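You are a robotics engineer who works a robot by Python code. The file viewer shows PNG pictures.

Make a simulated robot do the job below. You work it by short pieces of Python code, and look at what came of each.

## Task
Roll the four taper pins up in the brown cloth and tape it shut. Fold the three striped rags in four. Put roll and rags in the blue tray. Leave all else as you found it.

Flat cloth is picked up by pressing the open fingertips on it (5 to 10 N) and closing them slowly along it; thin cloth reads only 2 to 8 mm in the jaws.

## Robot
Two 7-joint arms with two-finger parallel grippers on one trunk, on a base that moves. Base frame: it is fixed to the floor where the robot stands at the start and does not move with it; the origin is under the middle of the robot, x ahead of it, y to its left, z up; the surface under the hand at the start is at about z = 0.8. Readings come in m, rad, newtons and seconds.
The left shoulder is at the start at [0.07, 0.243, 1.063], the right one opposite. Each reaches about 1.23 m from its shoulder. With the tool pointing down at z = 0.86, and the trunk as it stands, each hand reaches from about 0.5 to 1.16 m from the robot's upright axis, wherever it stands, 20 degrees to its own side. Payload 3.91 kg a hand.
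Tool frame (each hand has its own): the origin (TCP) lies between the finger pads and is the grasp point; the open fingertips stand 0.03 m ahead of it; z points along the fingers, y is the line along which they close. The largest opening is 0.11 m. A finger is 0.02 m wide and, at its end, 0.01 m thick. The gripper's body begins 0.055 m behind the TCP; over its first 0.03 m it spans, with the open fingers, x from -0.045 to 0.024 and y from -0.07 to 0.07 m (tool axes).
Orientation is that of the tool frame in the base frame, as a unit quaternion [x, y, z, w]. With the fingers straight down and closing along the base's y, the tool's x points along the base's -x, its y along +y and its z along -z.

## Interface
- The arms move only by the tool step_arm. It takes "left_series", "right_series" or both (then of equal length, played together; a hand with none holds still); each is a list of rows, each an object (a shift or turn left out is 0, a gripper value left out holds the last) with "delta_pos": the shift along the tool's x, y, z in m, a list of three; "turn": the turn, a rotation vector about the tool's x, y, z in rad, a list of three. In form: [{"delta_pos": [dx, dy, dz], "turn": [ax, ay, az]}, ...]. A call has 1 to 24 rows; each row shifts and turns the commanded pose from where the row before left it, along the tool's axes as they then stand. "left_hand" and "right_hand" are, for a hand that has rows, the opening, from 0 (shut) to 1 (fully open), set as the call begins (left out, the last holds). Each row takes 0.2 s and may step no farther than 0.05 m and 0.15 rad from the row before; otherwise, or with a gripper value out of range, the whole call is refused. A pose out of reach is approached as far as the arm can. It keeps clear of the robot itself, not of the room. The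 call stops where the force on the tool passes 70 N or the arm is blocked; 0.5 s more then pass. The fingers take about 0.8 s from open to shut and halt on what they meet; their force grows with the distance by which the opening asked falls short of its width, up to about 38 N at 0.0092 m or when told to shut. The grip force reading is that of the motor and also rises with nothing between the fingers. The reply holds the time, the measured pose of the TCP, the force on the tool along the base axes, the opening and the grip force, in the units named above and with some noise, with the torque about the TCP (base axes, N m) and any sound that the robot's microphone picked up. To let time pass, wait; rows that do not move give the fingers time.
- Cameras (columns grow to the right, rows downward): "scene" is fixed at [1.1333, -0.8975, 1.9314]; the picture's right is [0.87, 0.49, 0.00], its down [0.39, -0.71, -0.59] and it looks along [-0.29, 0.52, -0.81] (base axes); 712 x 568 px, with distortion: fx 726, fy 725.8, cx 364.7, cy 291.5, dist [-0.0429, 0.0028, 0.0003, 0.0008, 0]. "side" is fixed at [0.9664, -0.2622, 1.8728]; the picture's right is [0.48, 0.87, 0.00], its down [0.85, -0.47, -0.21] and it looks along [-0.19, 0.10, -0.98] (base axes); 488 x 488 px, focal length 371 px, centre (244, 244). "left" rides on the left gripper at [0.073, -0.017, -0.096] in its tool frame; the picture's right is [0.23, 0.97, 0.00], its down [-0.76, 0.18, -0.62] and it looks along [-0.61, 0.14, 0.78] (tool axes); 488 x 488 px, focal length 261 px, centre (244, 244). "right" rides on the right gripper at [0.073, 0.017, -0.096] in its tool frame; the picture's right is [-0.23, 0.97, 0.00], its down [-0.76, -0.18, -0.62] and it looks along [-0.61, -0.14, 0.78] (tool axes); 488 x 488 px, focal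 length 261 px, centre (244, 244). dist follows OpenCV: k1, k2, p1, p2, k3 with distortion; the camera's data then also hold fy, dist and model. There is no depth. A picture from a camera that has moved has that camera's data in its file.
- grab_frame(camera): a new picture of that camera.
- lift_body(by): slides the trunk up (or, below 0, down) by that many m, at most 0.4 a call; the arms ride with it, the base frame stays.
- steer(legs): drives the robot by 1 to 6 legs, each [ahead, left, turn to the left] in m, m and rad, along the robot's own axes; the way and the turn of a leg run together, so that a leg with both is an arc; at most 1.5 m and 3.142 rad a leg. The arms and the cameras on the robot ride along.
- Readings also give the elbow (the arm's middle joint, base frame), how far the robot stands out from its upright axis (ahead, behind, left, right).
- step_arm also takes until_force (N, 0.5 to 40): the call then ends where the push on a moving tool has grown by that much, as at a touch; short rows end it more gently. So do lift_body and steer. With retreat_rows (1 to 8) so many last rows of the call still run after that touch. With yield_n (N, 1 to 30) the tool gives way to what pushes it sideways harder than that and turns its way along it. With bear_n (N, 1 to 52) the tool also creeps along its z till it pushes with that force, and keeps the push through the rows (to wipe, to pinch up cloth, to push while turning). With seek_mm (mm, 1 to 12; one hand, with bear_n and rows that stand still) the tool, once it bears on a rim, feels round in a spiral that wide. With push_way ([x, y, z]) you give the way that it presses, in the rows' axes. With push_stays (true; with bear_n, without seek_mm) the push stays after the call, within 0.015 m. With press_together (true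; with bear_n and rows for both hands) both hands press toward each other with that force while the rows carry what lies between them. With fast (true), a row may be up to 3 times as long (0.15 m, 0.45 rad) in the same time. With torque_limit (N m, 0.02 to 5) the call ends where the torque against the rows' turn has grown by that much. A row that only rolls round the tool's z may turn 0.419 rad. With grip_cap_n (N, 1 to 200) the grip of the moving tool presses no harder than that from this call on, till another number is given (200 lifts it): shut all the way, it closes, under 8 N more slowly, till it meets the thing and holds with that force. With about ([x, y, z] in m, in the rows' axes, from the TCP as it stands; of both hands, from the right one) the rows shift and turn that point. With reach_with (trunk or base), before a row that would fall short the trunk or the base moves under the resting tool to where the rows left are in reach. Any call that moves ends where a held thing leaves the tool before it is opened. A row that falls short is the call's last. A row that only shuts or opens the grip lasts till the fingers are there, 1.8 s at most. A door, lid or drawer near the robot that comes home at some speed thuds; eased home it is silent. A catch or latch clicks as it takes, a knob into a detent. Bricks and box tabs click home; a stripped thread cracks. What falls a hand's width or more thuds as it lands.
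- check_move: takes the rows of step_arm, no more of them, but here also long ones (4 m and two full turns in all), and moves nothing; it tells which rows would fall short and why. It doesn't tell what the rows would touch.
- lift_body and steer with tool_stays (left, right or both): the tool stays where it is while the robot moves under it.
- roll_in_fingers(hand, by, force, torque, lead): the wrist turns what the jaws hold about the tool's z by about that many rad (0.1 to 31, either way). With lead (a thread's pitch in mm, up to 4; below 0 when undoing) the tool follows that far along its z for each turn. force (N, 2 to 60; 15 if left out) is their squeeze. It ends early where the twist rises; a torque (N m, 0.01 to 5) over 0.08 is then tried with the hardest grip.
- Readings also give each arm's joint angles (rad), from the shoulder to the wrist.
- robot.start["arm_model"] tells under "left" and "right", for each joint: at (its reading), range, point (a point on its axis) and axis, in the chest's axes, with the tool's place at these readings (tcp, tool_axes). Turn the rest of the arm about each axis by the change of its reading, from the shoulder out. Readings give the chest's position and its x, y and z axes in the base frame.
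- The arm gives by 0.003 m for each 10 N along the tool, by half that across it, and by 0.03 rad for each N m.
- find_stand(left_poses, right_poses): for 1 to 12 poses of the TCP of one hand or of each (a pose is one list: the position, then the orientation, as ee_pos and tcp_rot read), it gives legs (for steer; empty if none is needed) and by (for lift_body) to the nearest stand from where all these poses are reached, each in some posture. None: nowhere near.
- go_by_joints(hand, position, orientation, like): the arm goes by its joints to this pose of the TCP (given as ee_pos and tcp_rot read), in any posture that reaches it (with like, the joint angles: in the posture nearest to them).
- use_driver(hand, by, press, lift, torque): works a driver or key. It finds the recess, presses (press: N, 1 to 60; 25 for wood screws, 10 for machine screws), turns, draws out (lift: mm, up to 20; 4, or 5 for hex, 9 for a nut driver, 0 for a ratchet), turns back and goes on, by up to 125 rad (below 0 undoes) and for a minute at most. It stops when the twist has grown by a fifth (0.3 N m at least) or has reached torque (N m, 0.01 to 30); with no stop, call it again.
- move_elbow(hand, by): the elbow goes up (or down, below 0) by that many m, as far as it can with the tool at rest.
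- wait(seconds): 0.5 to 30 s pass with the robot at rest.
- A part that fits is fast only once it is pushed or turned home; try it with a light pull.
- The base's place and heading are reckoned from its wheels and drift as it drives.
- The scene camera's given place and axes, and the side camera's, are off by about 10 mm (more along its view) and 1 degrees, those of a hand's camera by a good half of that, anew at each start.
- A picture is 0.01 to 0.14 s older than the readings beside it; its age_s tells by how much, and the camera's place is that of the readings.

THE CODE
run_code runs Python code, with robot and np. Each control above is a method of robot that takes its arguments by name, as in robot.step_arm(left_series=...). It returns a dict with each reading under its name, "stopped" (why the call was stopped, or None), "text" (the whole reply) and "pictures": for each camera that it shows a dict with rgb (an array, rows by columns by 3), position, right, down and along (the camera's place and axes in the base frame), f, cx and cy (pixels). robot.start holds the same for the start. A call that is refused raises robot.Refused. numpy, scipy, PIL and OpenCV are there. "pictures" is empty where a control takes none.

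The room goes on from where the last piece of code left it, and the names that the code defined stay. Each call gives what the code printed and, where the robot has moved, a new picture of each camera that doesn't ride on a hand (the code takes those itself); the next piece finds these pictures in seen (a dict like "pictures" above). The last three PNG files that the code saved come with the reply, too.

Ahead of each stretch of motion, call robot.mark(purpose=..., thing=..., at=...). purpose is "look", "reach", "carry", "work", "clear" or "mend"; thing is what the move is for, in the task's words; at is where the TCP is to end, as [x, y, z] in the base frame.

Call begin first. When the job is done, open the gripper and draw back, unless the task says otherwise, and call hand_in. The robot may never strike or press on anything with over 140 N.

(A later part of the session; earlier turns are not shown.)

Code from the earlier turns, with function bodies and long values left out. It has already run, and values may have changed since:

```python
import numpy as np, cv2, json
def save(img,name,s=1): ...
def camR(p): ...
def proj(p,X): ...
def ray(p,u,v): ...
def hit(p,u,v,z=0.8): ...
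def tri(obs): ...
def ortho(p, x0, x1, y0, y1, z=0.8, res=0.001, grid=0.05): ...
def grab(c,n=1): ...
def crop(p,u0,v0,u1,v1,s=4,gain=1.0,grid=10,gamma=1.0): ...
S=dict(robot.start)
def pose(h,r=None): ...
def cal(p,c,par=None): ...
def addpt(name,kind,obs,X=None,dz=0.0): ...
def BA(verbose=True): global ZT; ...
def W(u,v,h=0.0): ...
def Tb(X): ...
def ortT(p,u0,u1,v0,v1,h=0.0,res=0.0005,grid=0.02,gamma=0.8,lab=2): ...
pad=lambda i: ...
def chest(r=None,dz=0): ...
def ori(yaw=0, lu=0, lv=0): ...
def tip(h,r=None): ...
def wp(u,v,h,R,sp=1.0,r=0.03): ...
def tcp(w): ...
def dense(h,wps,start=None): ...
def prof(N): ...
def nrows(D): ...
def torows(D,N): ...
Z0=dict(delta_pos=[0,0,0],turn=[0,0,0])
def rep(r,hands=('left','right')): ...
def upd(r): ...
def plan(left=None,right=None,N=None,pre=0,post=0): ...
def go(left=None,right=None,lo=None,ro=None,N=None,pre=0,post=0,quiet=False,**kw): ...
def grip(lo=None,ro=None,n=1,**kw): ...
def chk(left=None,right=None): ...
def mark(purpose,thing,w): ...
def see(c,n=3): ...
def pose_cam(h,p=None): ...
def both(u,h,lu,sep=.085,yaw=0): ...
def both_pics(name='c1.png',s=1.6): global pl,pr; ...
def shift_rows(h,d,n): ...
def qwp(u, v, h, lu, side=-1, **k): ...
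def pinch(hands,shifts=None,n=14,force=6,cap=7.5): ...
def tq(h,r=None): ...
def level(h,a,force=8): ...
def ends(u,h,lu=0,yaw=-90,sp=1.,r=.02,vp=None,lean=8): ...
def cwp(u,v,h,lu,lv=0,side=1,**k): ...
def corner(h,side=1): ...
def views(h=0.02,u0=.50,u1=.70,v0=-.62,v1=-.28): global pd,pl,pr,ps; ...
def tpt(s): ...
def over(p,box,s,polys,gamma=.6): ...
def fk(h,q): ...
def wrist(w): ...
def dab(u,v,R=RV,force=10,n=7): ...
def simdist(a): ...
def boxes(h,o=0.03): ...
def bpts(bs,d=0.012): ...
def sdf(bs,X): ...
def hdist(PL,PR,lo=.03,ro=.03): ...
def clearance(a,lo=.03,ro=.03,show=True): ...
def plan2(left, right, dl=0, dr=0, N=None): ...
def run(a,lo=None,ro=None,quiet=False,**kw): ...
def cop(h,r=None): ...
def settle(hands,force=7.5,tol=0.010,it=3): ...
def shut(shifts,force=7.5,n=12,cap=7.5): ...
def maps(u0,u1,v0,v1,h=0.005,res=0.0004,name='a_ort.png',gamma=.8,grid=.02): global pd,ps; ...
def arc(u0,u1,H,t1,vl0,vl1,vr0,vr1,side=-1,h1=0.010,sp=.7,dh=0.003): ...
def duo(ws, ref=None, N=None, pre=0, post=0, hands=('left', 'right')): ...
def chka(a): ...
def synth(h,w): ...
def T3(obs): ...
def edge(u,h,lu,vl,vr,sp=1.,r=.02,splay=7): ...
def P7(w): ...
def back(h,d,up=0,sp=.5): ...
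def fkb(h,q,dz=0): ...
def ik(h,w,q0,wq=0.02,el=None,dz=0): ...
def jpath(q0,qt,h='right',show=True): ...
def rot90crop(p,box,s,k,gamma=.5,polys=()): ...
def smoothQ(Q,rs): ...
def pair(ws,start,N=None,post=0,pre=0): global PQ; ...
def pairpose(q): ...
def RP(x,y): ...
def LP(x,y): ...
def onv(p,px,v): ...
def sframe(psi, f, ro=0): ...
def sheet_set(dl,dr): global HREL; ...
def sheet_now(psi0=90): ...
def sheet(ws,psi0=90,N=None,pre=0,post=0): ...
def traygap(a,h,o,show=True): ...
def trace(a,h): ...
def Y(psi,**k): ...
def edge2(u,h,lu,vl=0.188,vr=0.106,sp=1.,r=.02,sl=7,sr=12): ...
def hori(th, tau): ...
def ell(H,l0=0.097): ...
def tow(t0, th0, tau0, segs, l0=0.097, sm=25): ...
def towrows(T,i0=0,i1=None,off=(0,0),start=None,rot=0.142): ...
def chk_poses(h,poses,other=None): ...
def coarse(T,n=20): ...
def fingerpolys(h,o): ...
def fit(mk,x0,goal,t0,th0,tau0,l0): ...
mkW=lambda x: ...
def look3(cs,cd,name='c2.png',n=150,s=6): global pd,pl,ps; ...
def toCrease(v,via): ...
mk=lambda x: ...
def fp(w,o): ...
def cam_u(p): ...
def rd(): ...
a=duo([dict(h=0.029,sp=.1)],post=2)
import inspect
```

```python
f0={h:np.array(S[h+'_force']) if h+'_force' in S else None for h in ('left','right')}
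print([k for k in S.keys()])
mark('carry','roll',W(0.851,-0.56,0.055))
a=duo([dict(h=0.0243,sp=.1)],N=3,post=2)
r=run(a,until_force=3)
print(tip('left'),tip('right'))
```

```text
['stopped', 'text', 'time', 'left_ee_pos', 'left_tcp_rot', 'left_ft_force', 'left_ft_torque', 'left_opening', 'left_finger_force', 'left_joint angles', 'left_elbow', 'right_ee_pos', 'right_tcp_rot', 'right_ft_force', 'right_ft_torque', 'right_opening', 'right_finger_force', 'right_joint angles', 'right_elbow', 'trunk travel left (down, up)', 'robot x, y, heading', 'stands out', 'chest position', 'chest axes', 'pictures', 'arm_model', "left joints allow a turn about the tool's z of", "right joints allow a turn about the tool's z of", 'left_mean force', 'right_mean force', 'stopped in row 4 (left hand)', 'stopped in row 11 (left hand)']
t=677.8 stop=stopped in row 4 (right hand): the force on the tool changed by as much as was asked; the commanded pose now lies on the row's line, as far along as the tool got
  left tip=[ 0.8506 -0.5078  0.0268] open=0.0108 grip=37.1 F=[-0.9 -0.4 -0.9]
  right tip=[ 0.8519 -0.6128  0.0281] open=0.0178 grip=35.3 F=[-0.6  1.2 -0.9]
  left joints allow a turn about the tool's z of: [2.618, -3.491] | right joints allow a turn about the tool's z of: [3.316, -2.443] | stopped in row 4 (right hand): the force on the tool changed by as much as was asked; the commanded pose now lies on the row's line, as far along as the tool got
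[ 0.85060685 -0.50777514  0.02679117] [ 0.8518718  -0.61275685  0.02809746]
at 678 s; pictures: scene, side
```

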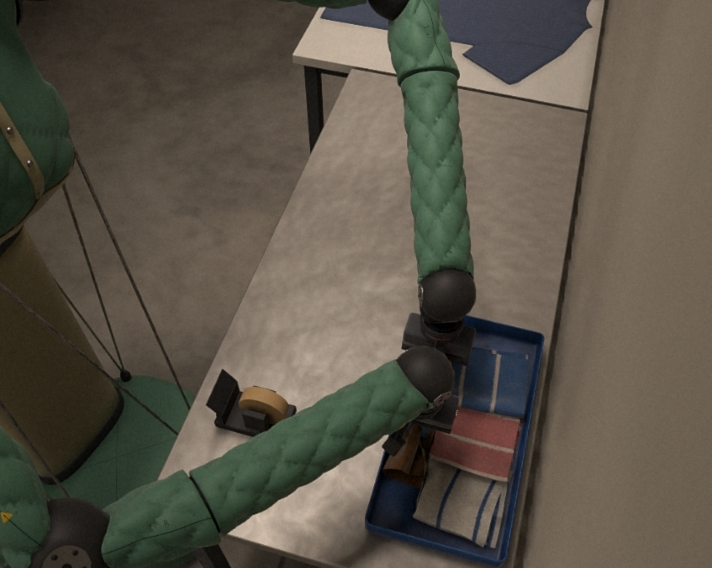

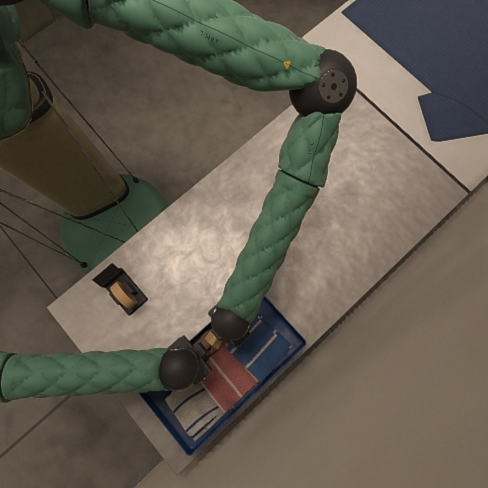

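```python
a=duo([dict(h=0.12,sp=.5)])
for h,o in (('left',.026),('right',.032)):
    traygap({h+'_series':[Z0]+a[h+'_series']},h,o)
clearance(a,.026,.032)
chka(a)
mark('clear','roll',W(0.851,-0.56,0.15))
r=grip(lo=.026,ro=.032,n=3)
both_pics()
```

```text
tray/wall gap mm [11 11 14 30 48 66 74]
tray/wall gap mm [ 9  9 14 31 49 67 75]
hand gap mm [34 34 34 34 34 34] | body low [0.119 0.12 ] max u [0.921 0.922]
6 rows: every row is in reach
t=679.1 stop=None
  left tip=[ 0.8505 -0.5081  0.0263] open=0.0259 grip=0.1 F=[-0.5  0.6 -0.7]
  right tip=[ 0.8517 -0.6132  0.0281] open=0.0321 grip=0.0 F=[-1.4 -0.2  0.1]
  left joints allow a turn about the tool's z of: [2.618, -3.491] | right joints allow a turn about the tool's z of: [3.316, -2.443]
at 679 s; pictures: scene, side, c1.png
```

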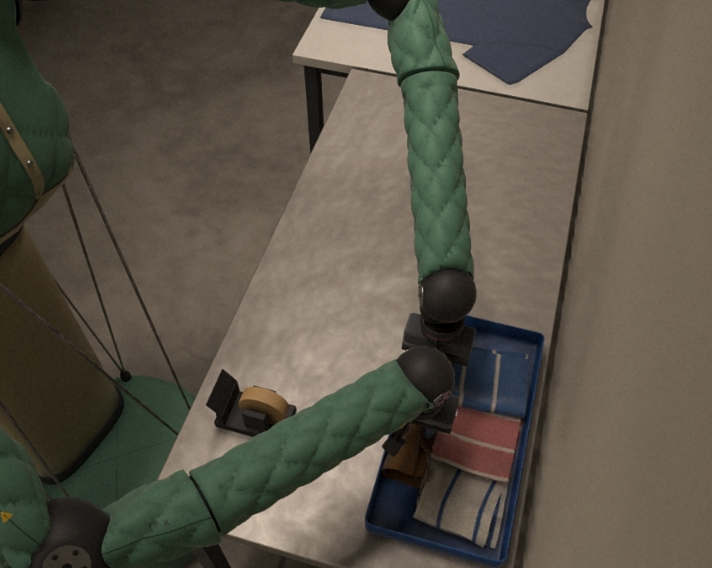

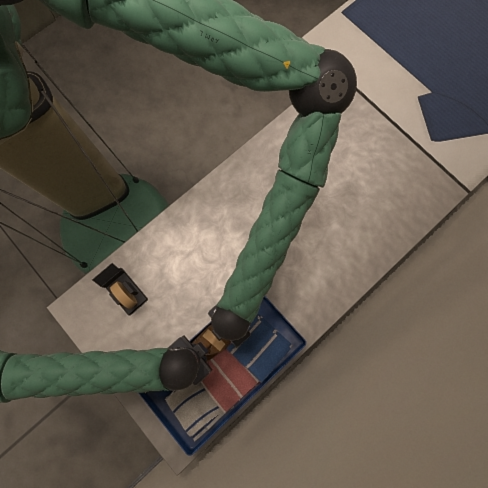

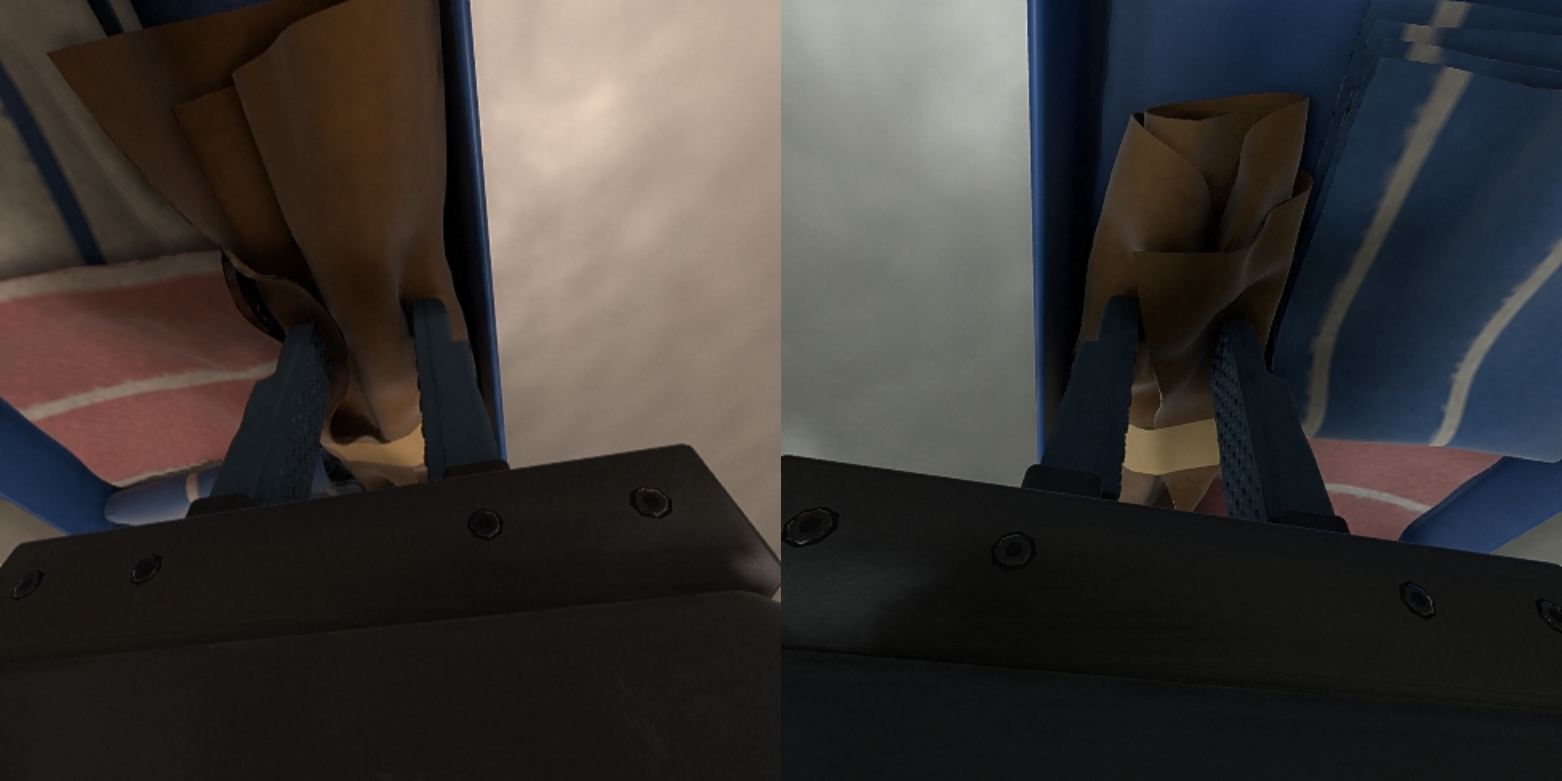

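```python
a=duo([dict(h=0.11,sp=.5)])
mark('clear','roll',W(0.851,-0.56,0.14))
r=run(a)
both_pics()
m = maps(0.79,1.05,-0.82,-0.36,h=0.012,res=0.0005)
```

```text
t=680.6 stop=None
  left tip=[ 0.8503 -0.5079  0.1093] open=0.0259 grip=0.0 F=[ 0.   1.  -0.5]
  right tip=[ 0.8513 -0.6126  0.1102] open=0.0319 grip=0.0 F=[-0.6  0.1  0. ]
  left joints allow a turn about the tool's z of: [2.618, -3.491] | right joints allow a turn about the tool's z of: [3.491, -2.443]
at 681 s; pictures: scene, side, c1.png, a_ort.png
```

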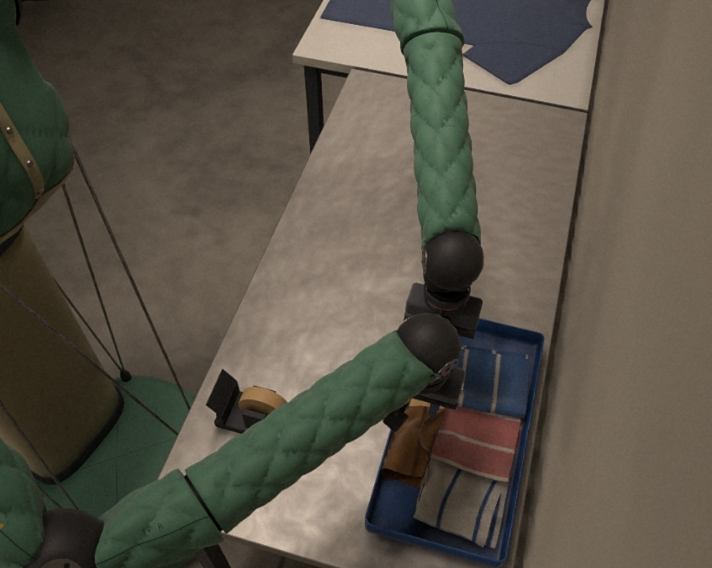

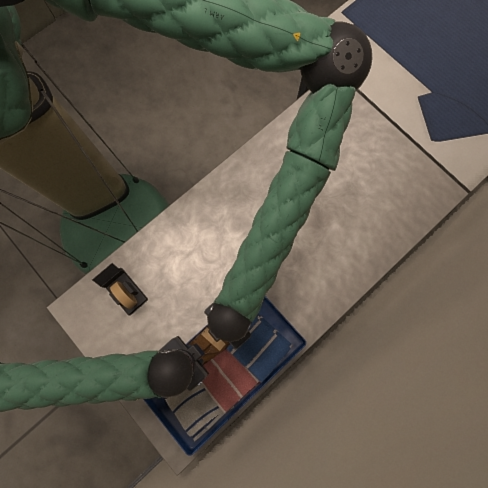

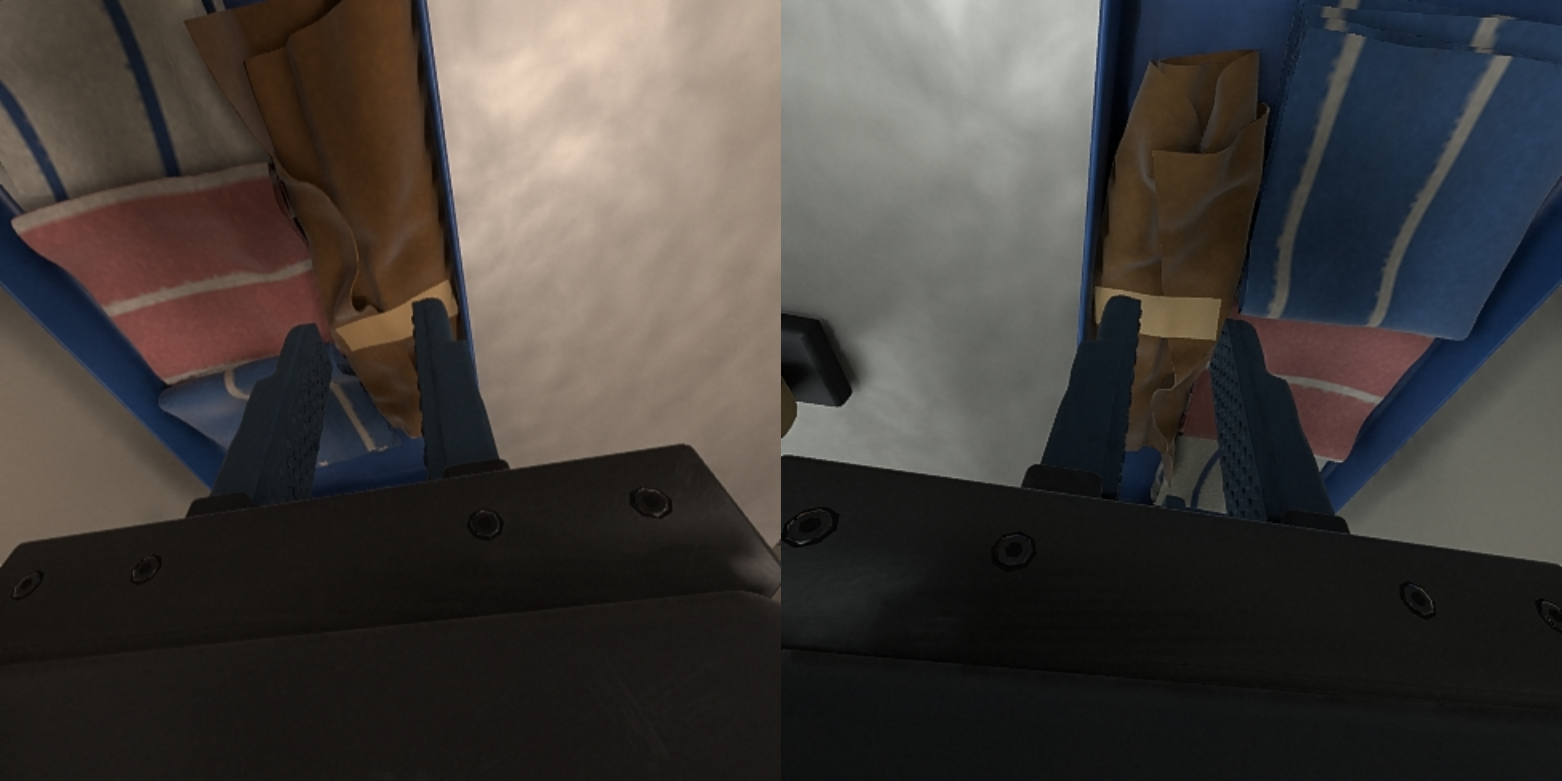

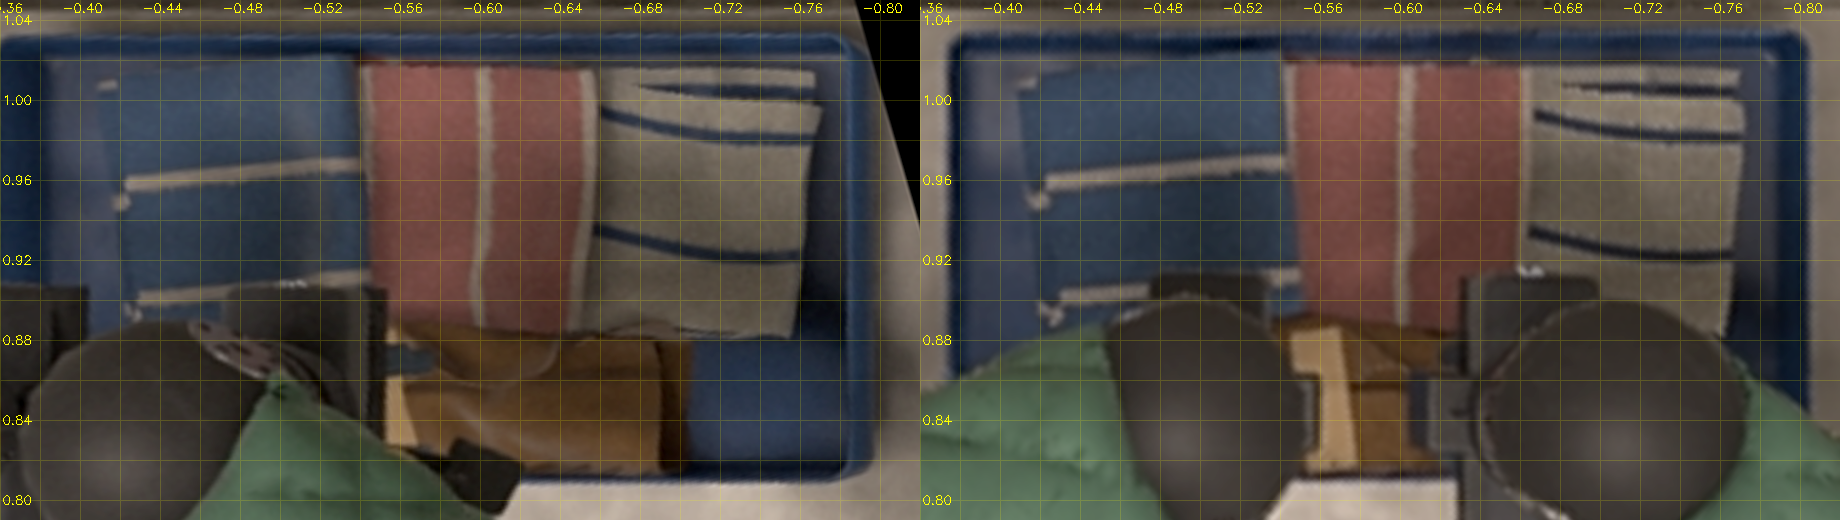

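```python
pr=see('right',5); pl=see('left',5)
save(np.hstack([crop(pr,100,0,330,300,s=4,gamma=.65,grid=0),crop(pl,160,10,350,310,s=4,gamma=.65,grid=0)]),'c2.png',1)
save(np.hstack([ortT(pl,0.79,0.93,-0.62,-0.38,h=0.022,res=0.0003,gamma=.65),ortT(pr,0.79,0.93,-0.74,-0.50,h=0.022,res=0.0003,gamma=.65)]),'c3.png',1)
```

```text
at 681 s; pictures: c2.png, c3.png
```

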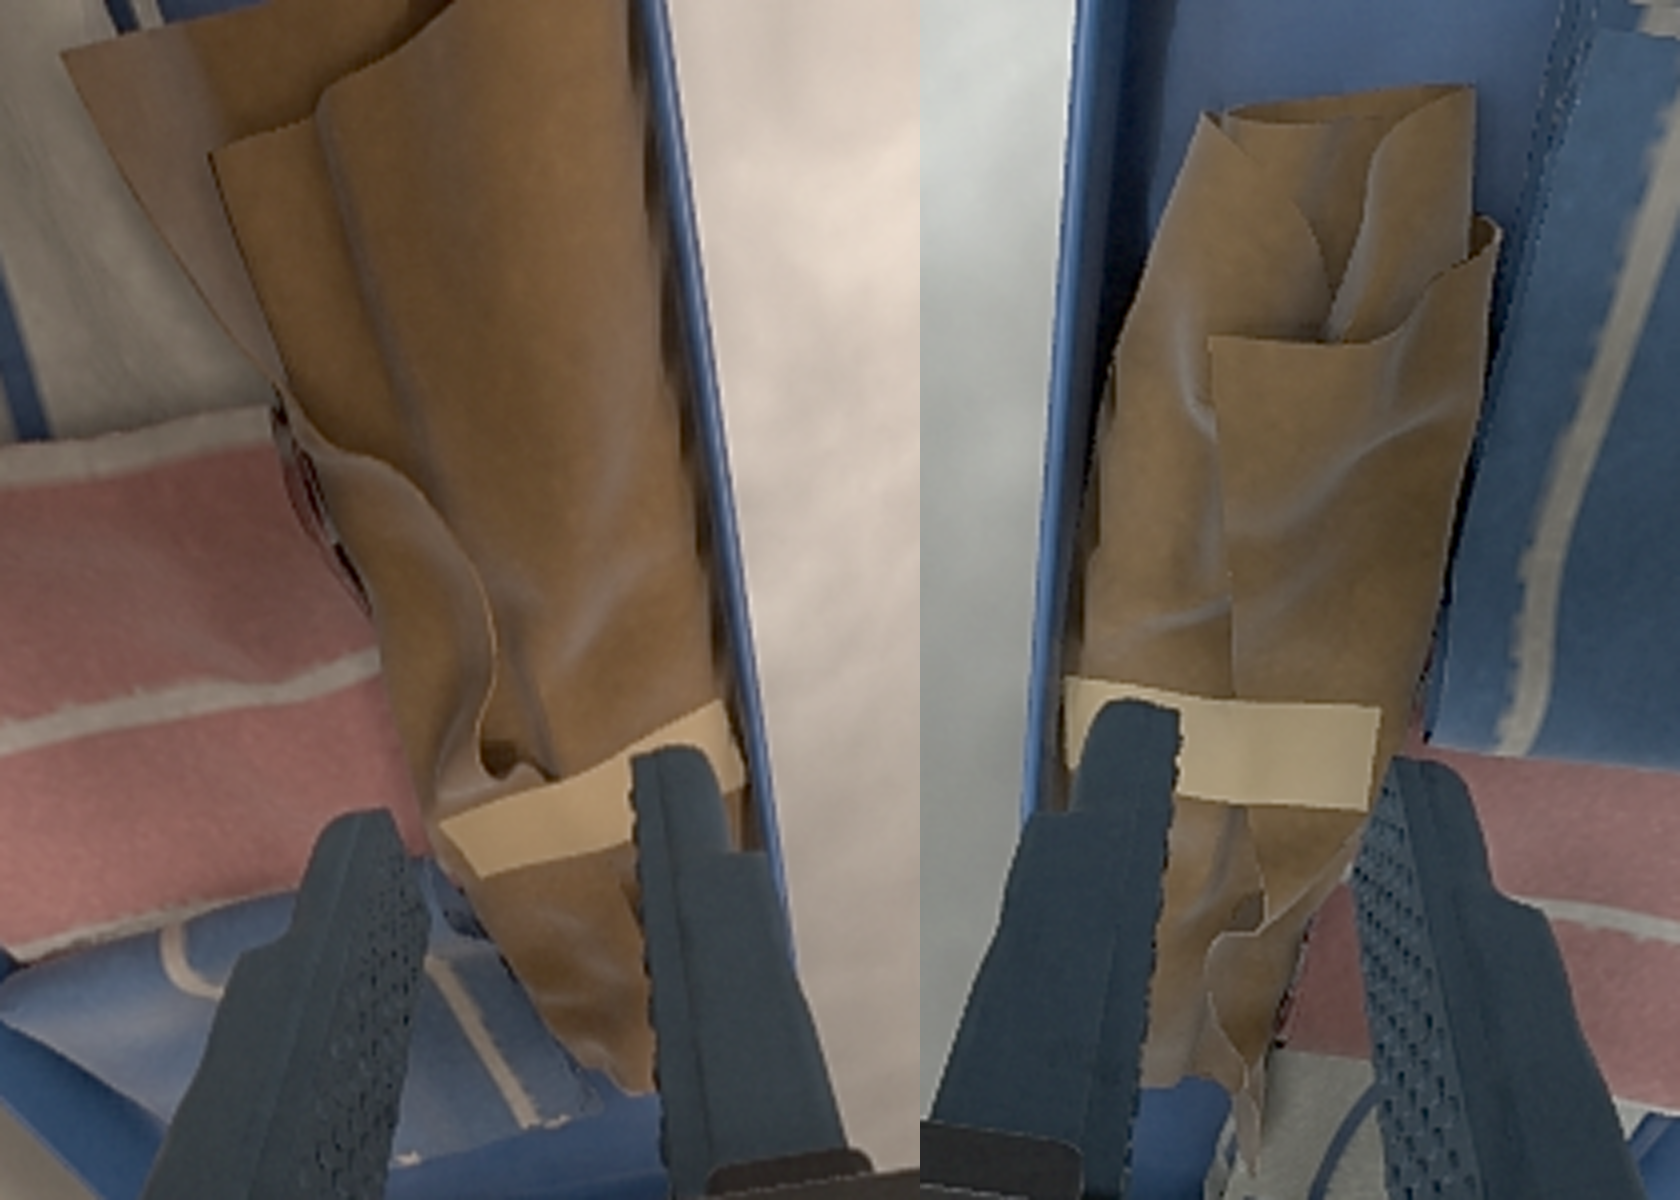

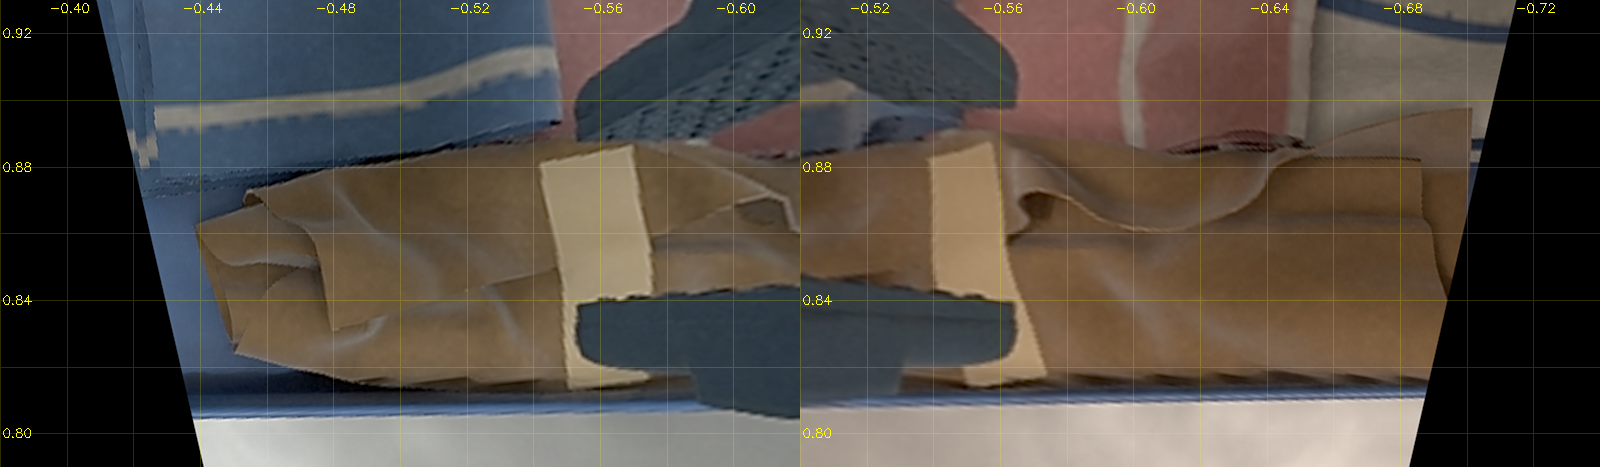

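```python
Rl=pose('left')[1]; Rr=pose('right')[1]
a=plan(left=[wp(0.68,-0.30,0.19,Rl,sp=.9)],right=[wp(0.66,-0.86,0.19,Rr,sp=.9)])
clearance(a,.11,.11)
traygap(a,'left',.11); traygap(a,'right',.11)
ok=chka(a)
if ok:
    mark('clear','roll',W(0.68,-0.30,0.22))
    r=run(a,lo=.11,ro=.11)
    m = maps(0.79,1.05,-0.82,-0.36,h=0.015,res=0.0005)
```

```text
hand gap mm [ 65 122 179 236 293 350 406 463 489] | body low [0.196 0.197] max u [0.909 0.909]
tray/wall gap mm [ 69  79  89  99 109 122 140 163 174]
tray/wall gap mm [ 70  80  90  99 109 122 141 165 178]
9 rows: every row is in reach
t=682.8 stop=None
  left tip=[ 0.6799 -0.3006  0.1908] open=0.1099 grip=0.1 F=[-0.8  1.  -0.4]
  right tip=[ 0.6609 -0.8608  0.1897] open=0.1099 grip=0.1 F=[-0.5 -0.2  0.1]
  left joints allow a turn about the tool's z of: [2.443, -3.491] | right joints allow a turn about the tool's z of: [3.84, -2.443]
at 683 s; pictures: scene, side, a_ort.png
```

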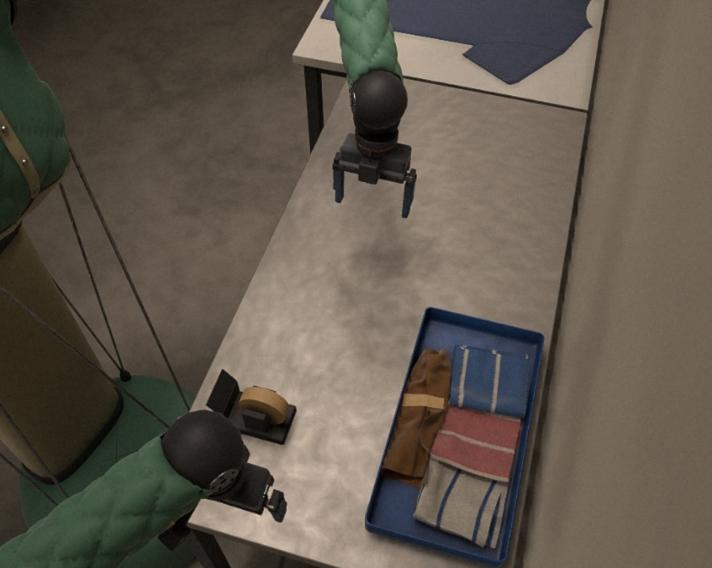

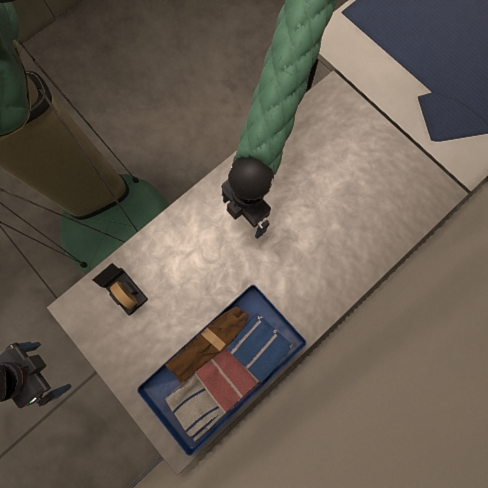

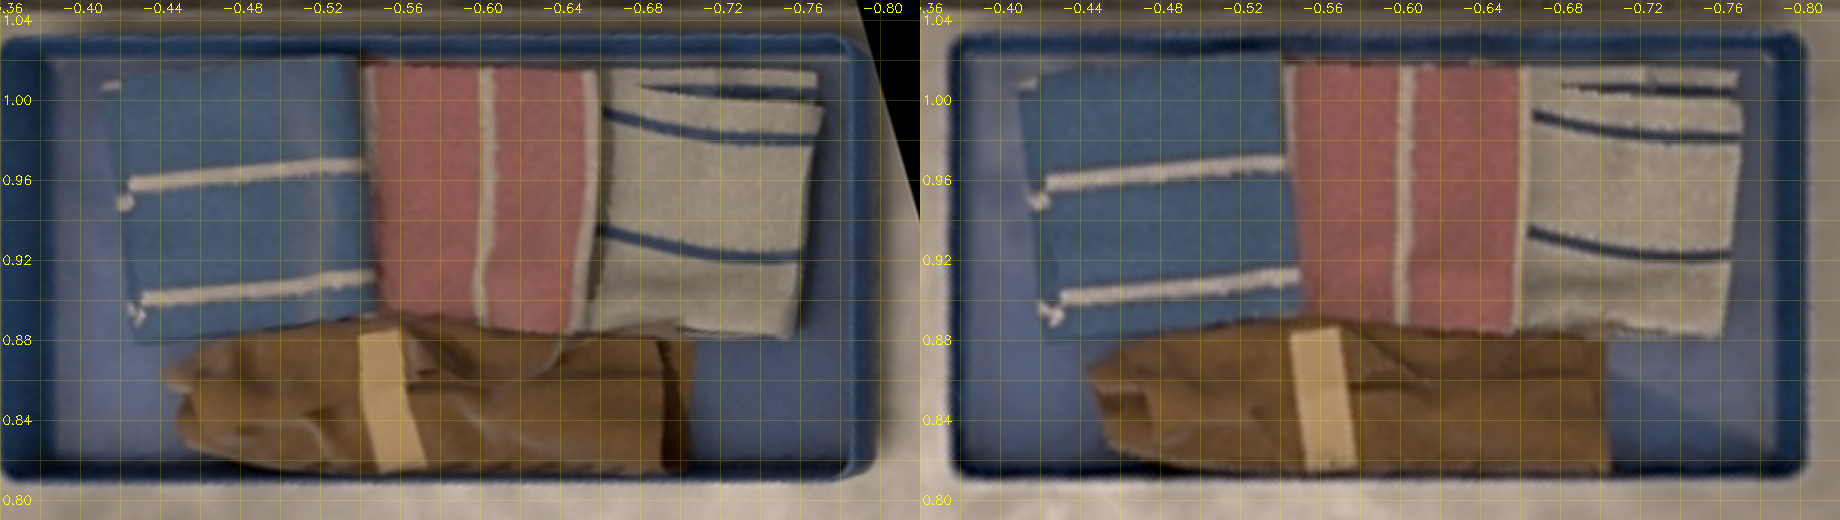

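```python
r=robot.wait(seconds=4); print(r['text'][:200])
ps=see('scene',5); pd=see('side',5)
s0=robot.start['pictures']['scene']['rgb']; d0=robot.start['pictures']['side']['rgb']
save(np.hstack([s0,ps['rgb']]),'c1.png',1)
save(np.hstack([d0,pd['rgb']]),'c2.png',1.5)
save(crop(ps,350,295,560,568,s=4,gamma=.75,grid=0),'c3.png',1)
```

```text
time: 686.8
left_ee_pos: [0.7287, -0.138, 1.0169]
left_tcp_rot: [0.622, 0.781, -0.035, 0.041]
left_ft_force: [-0.7, 0.4, -0.4]
left_mean force: [-0.86, 0.38, -0.4]
left_ft_torque: [-0.07, -0.12, 0.03]
at 687 s; pictures: scene, side, c1.png, c2.png, c3.png
```

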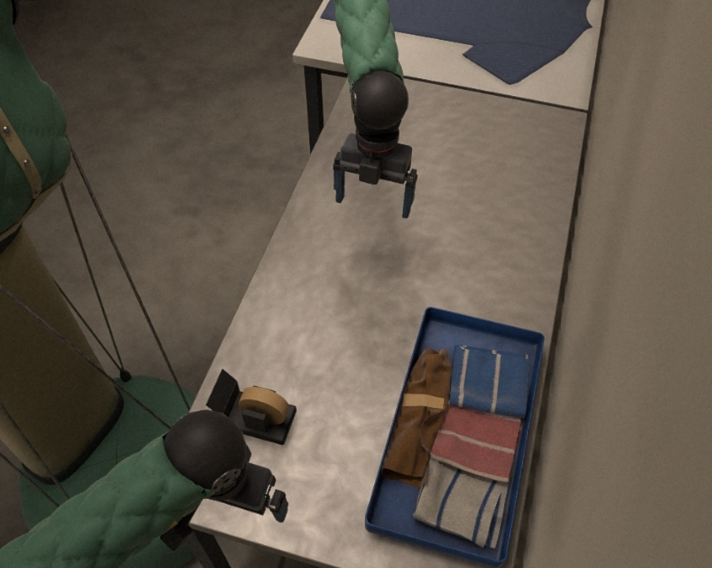

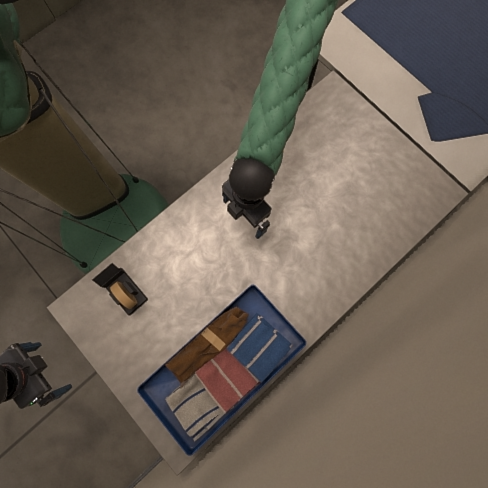

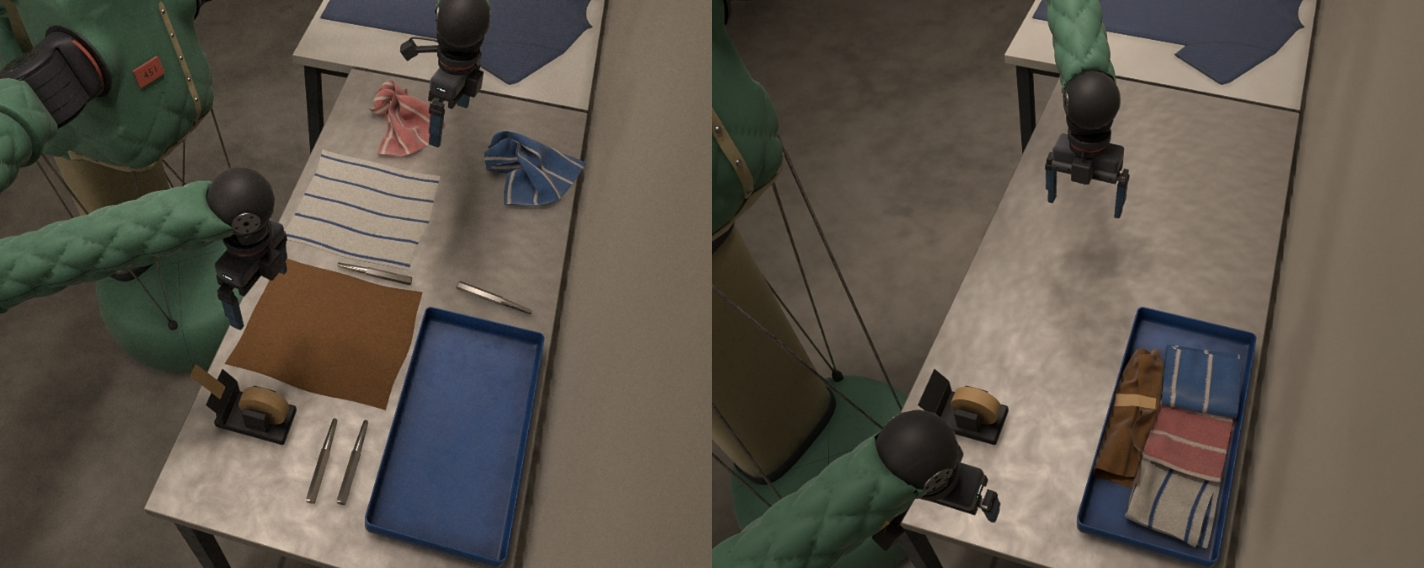

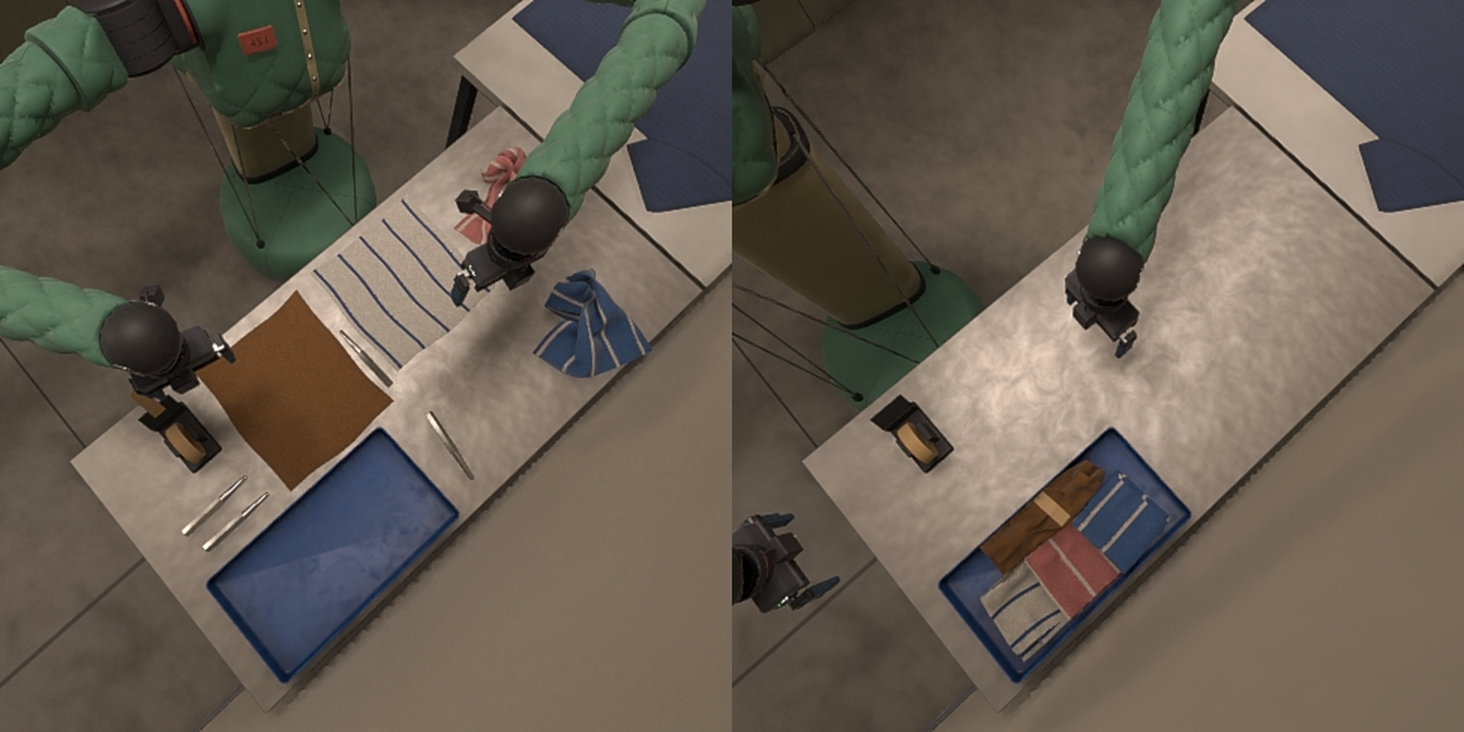

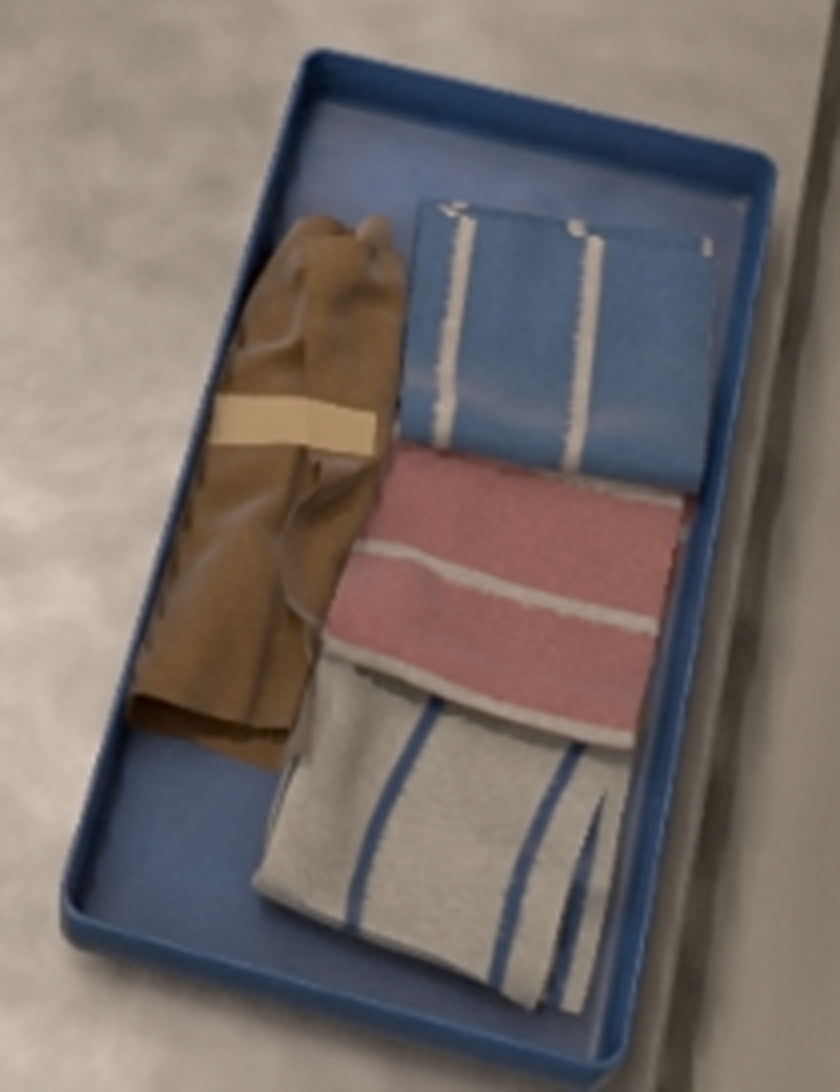

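Request:
hand_in()

```text
Handed in.
```

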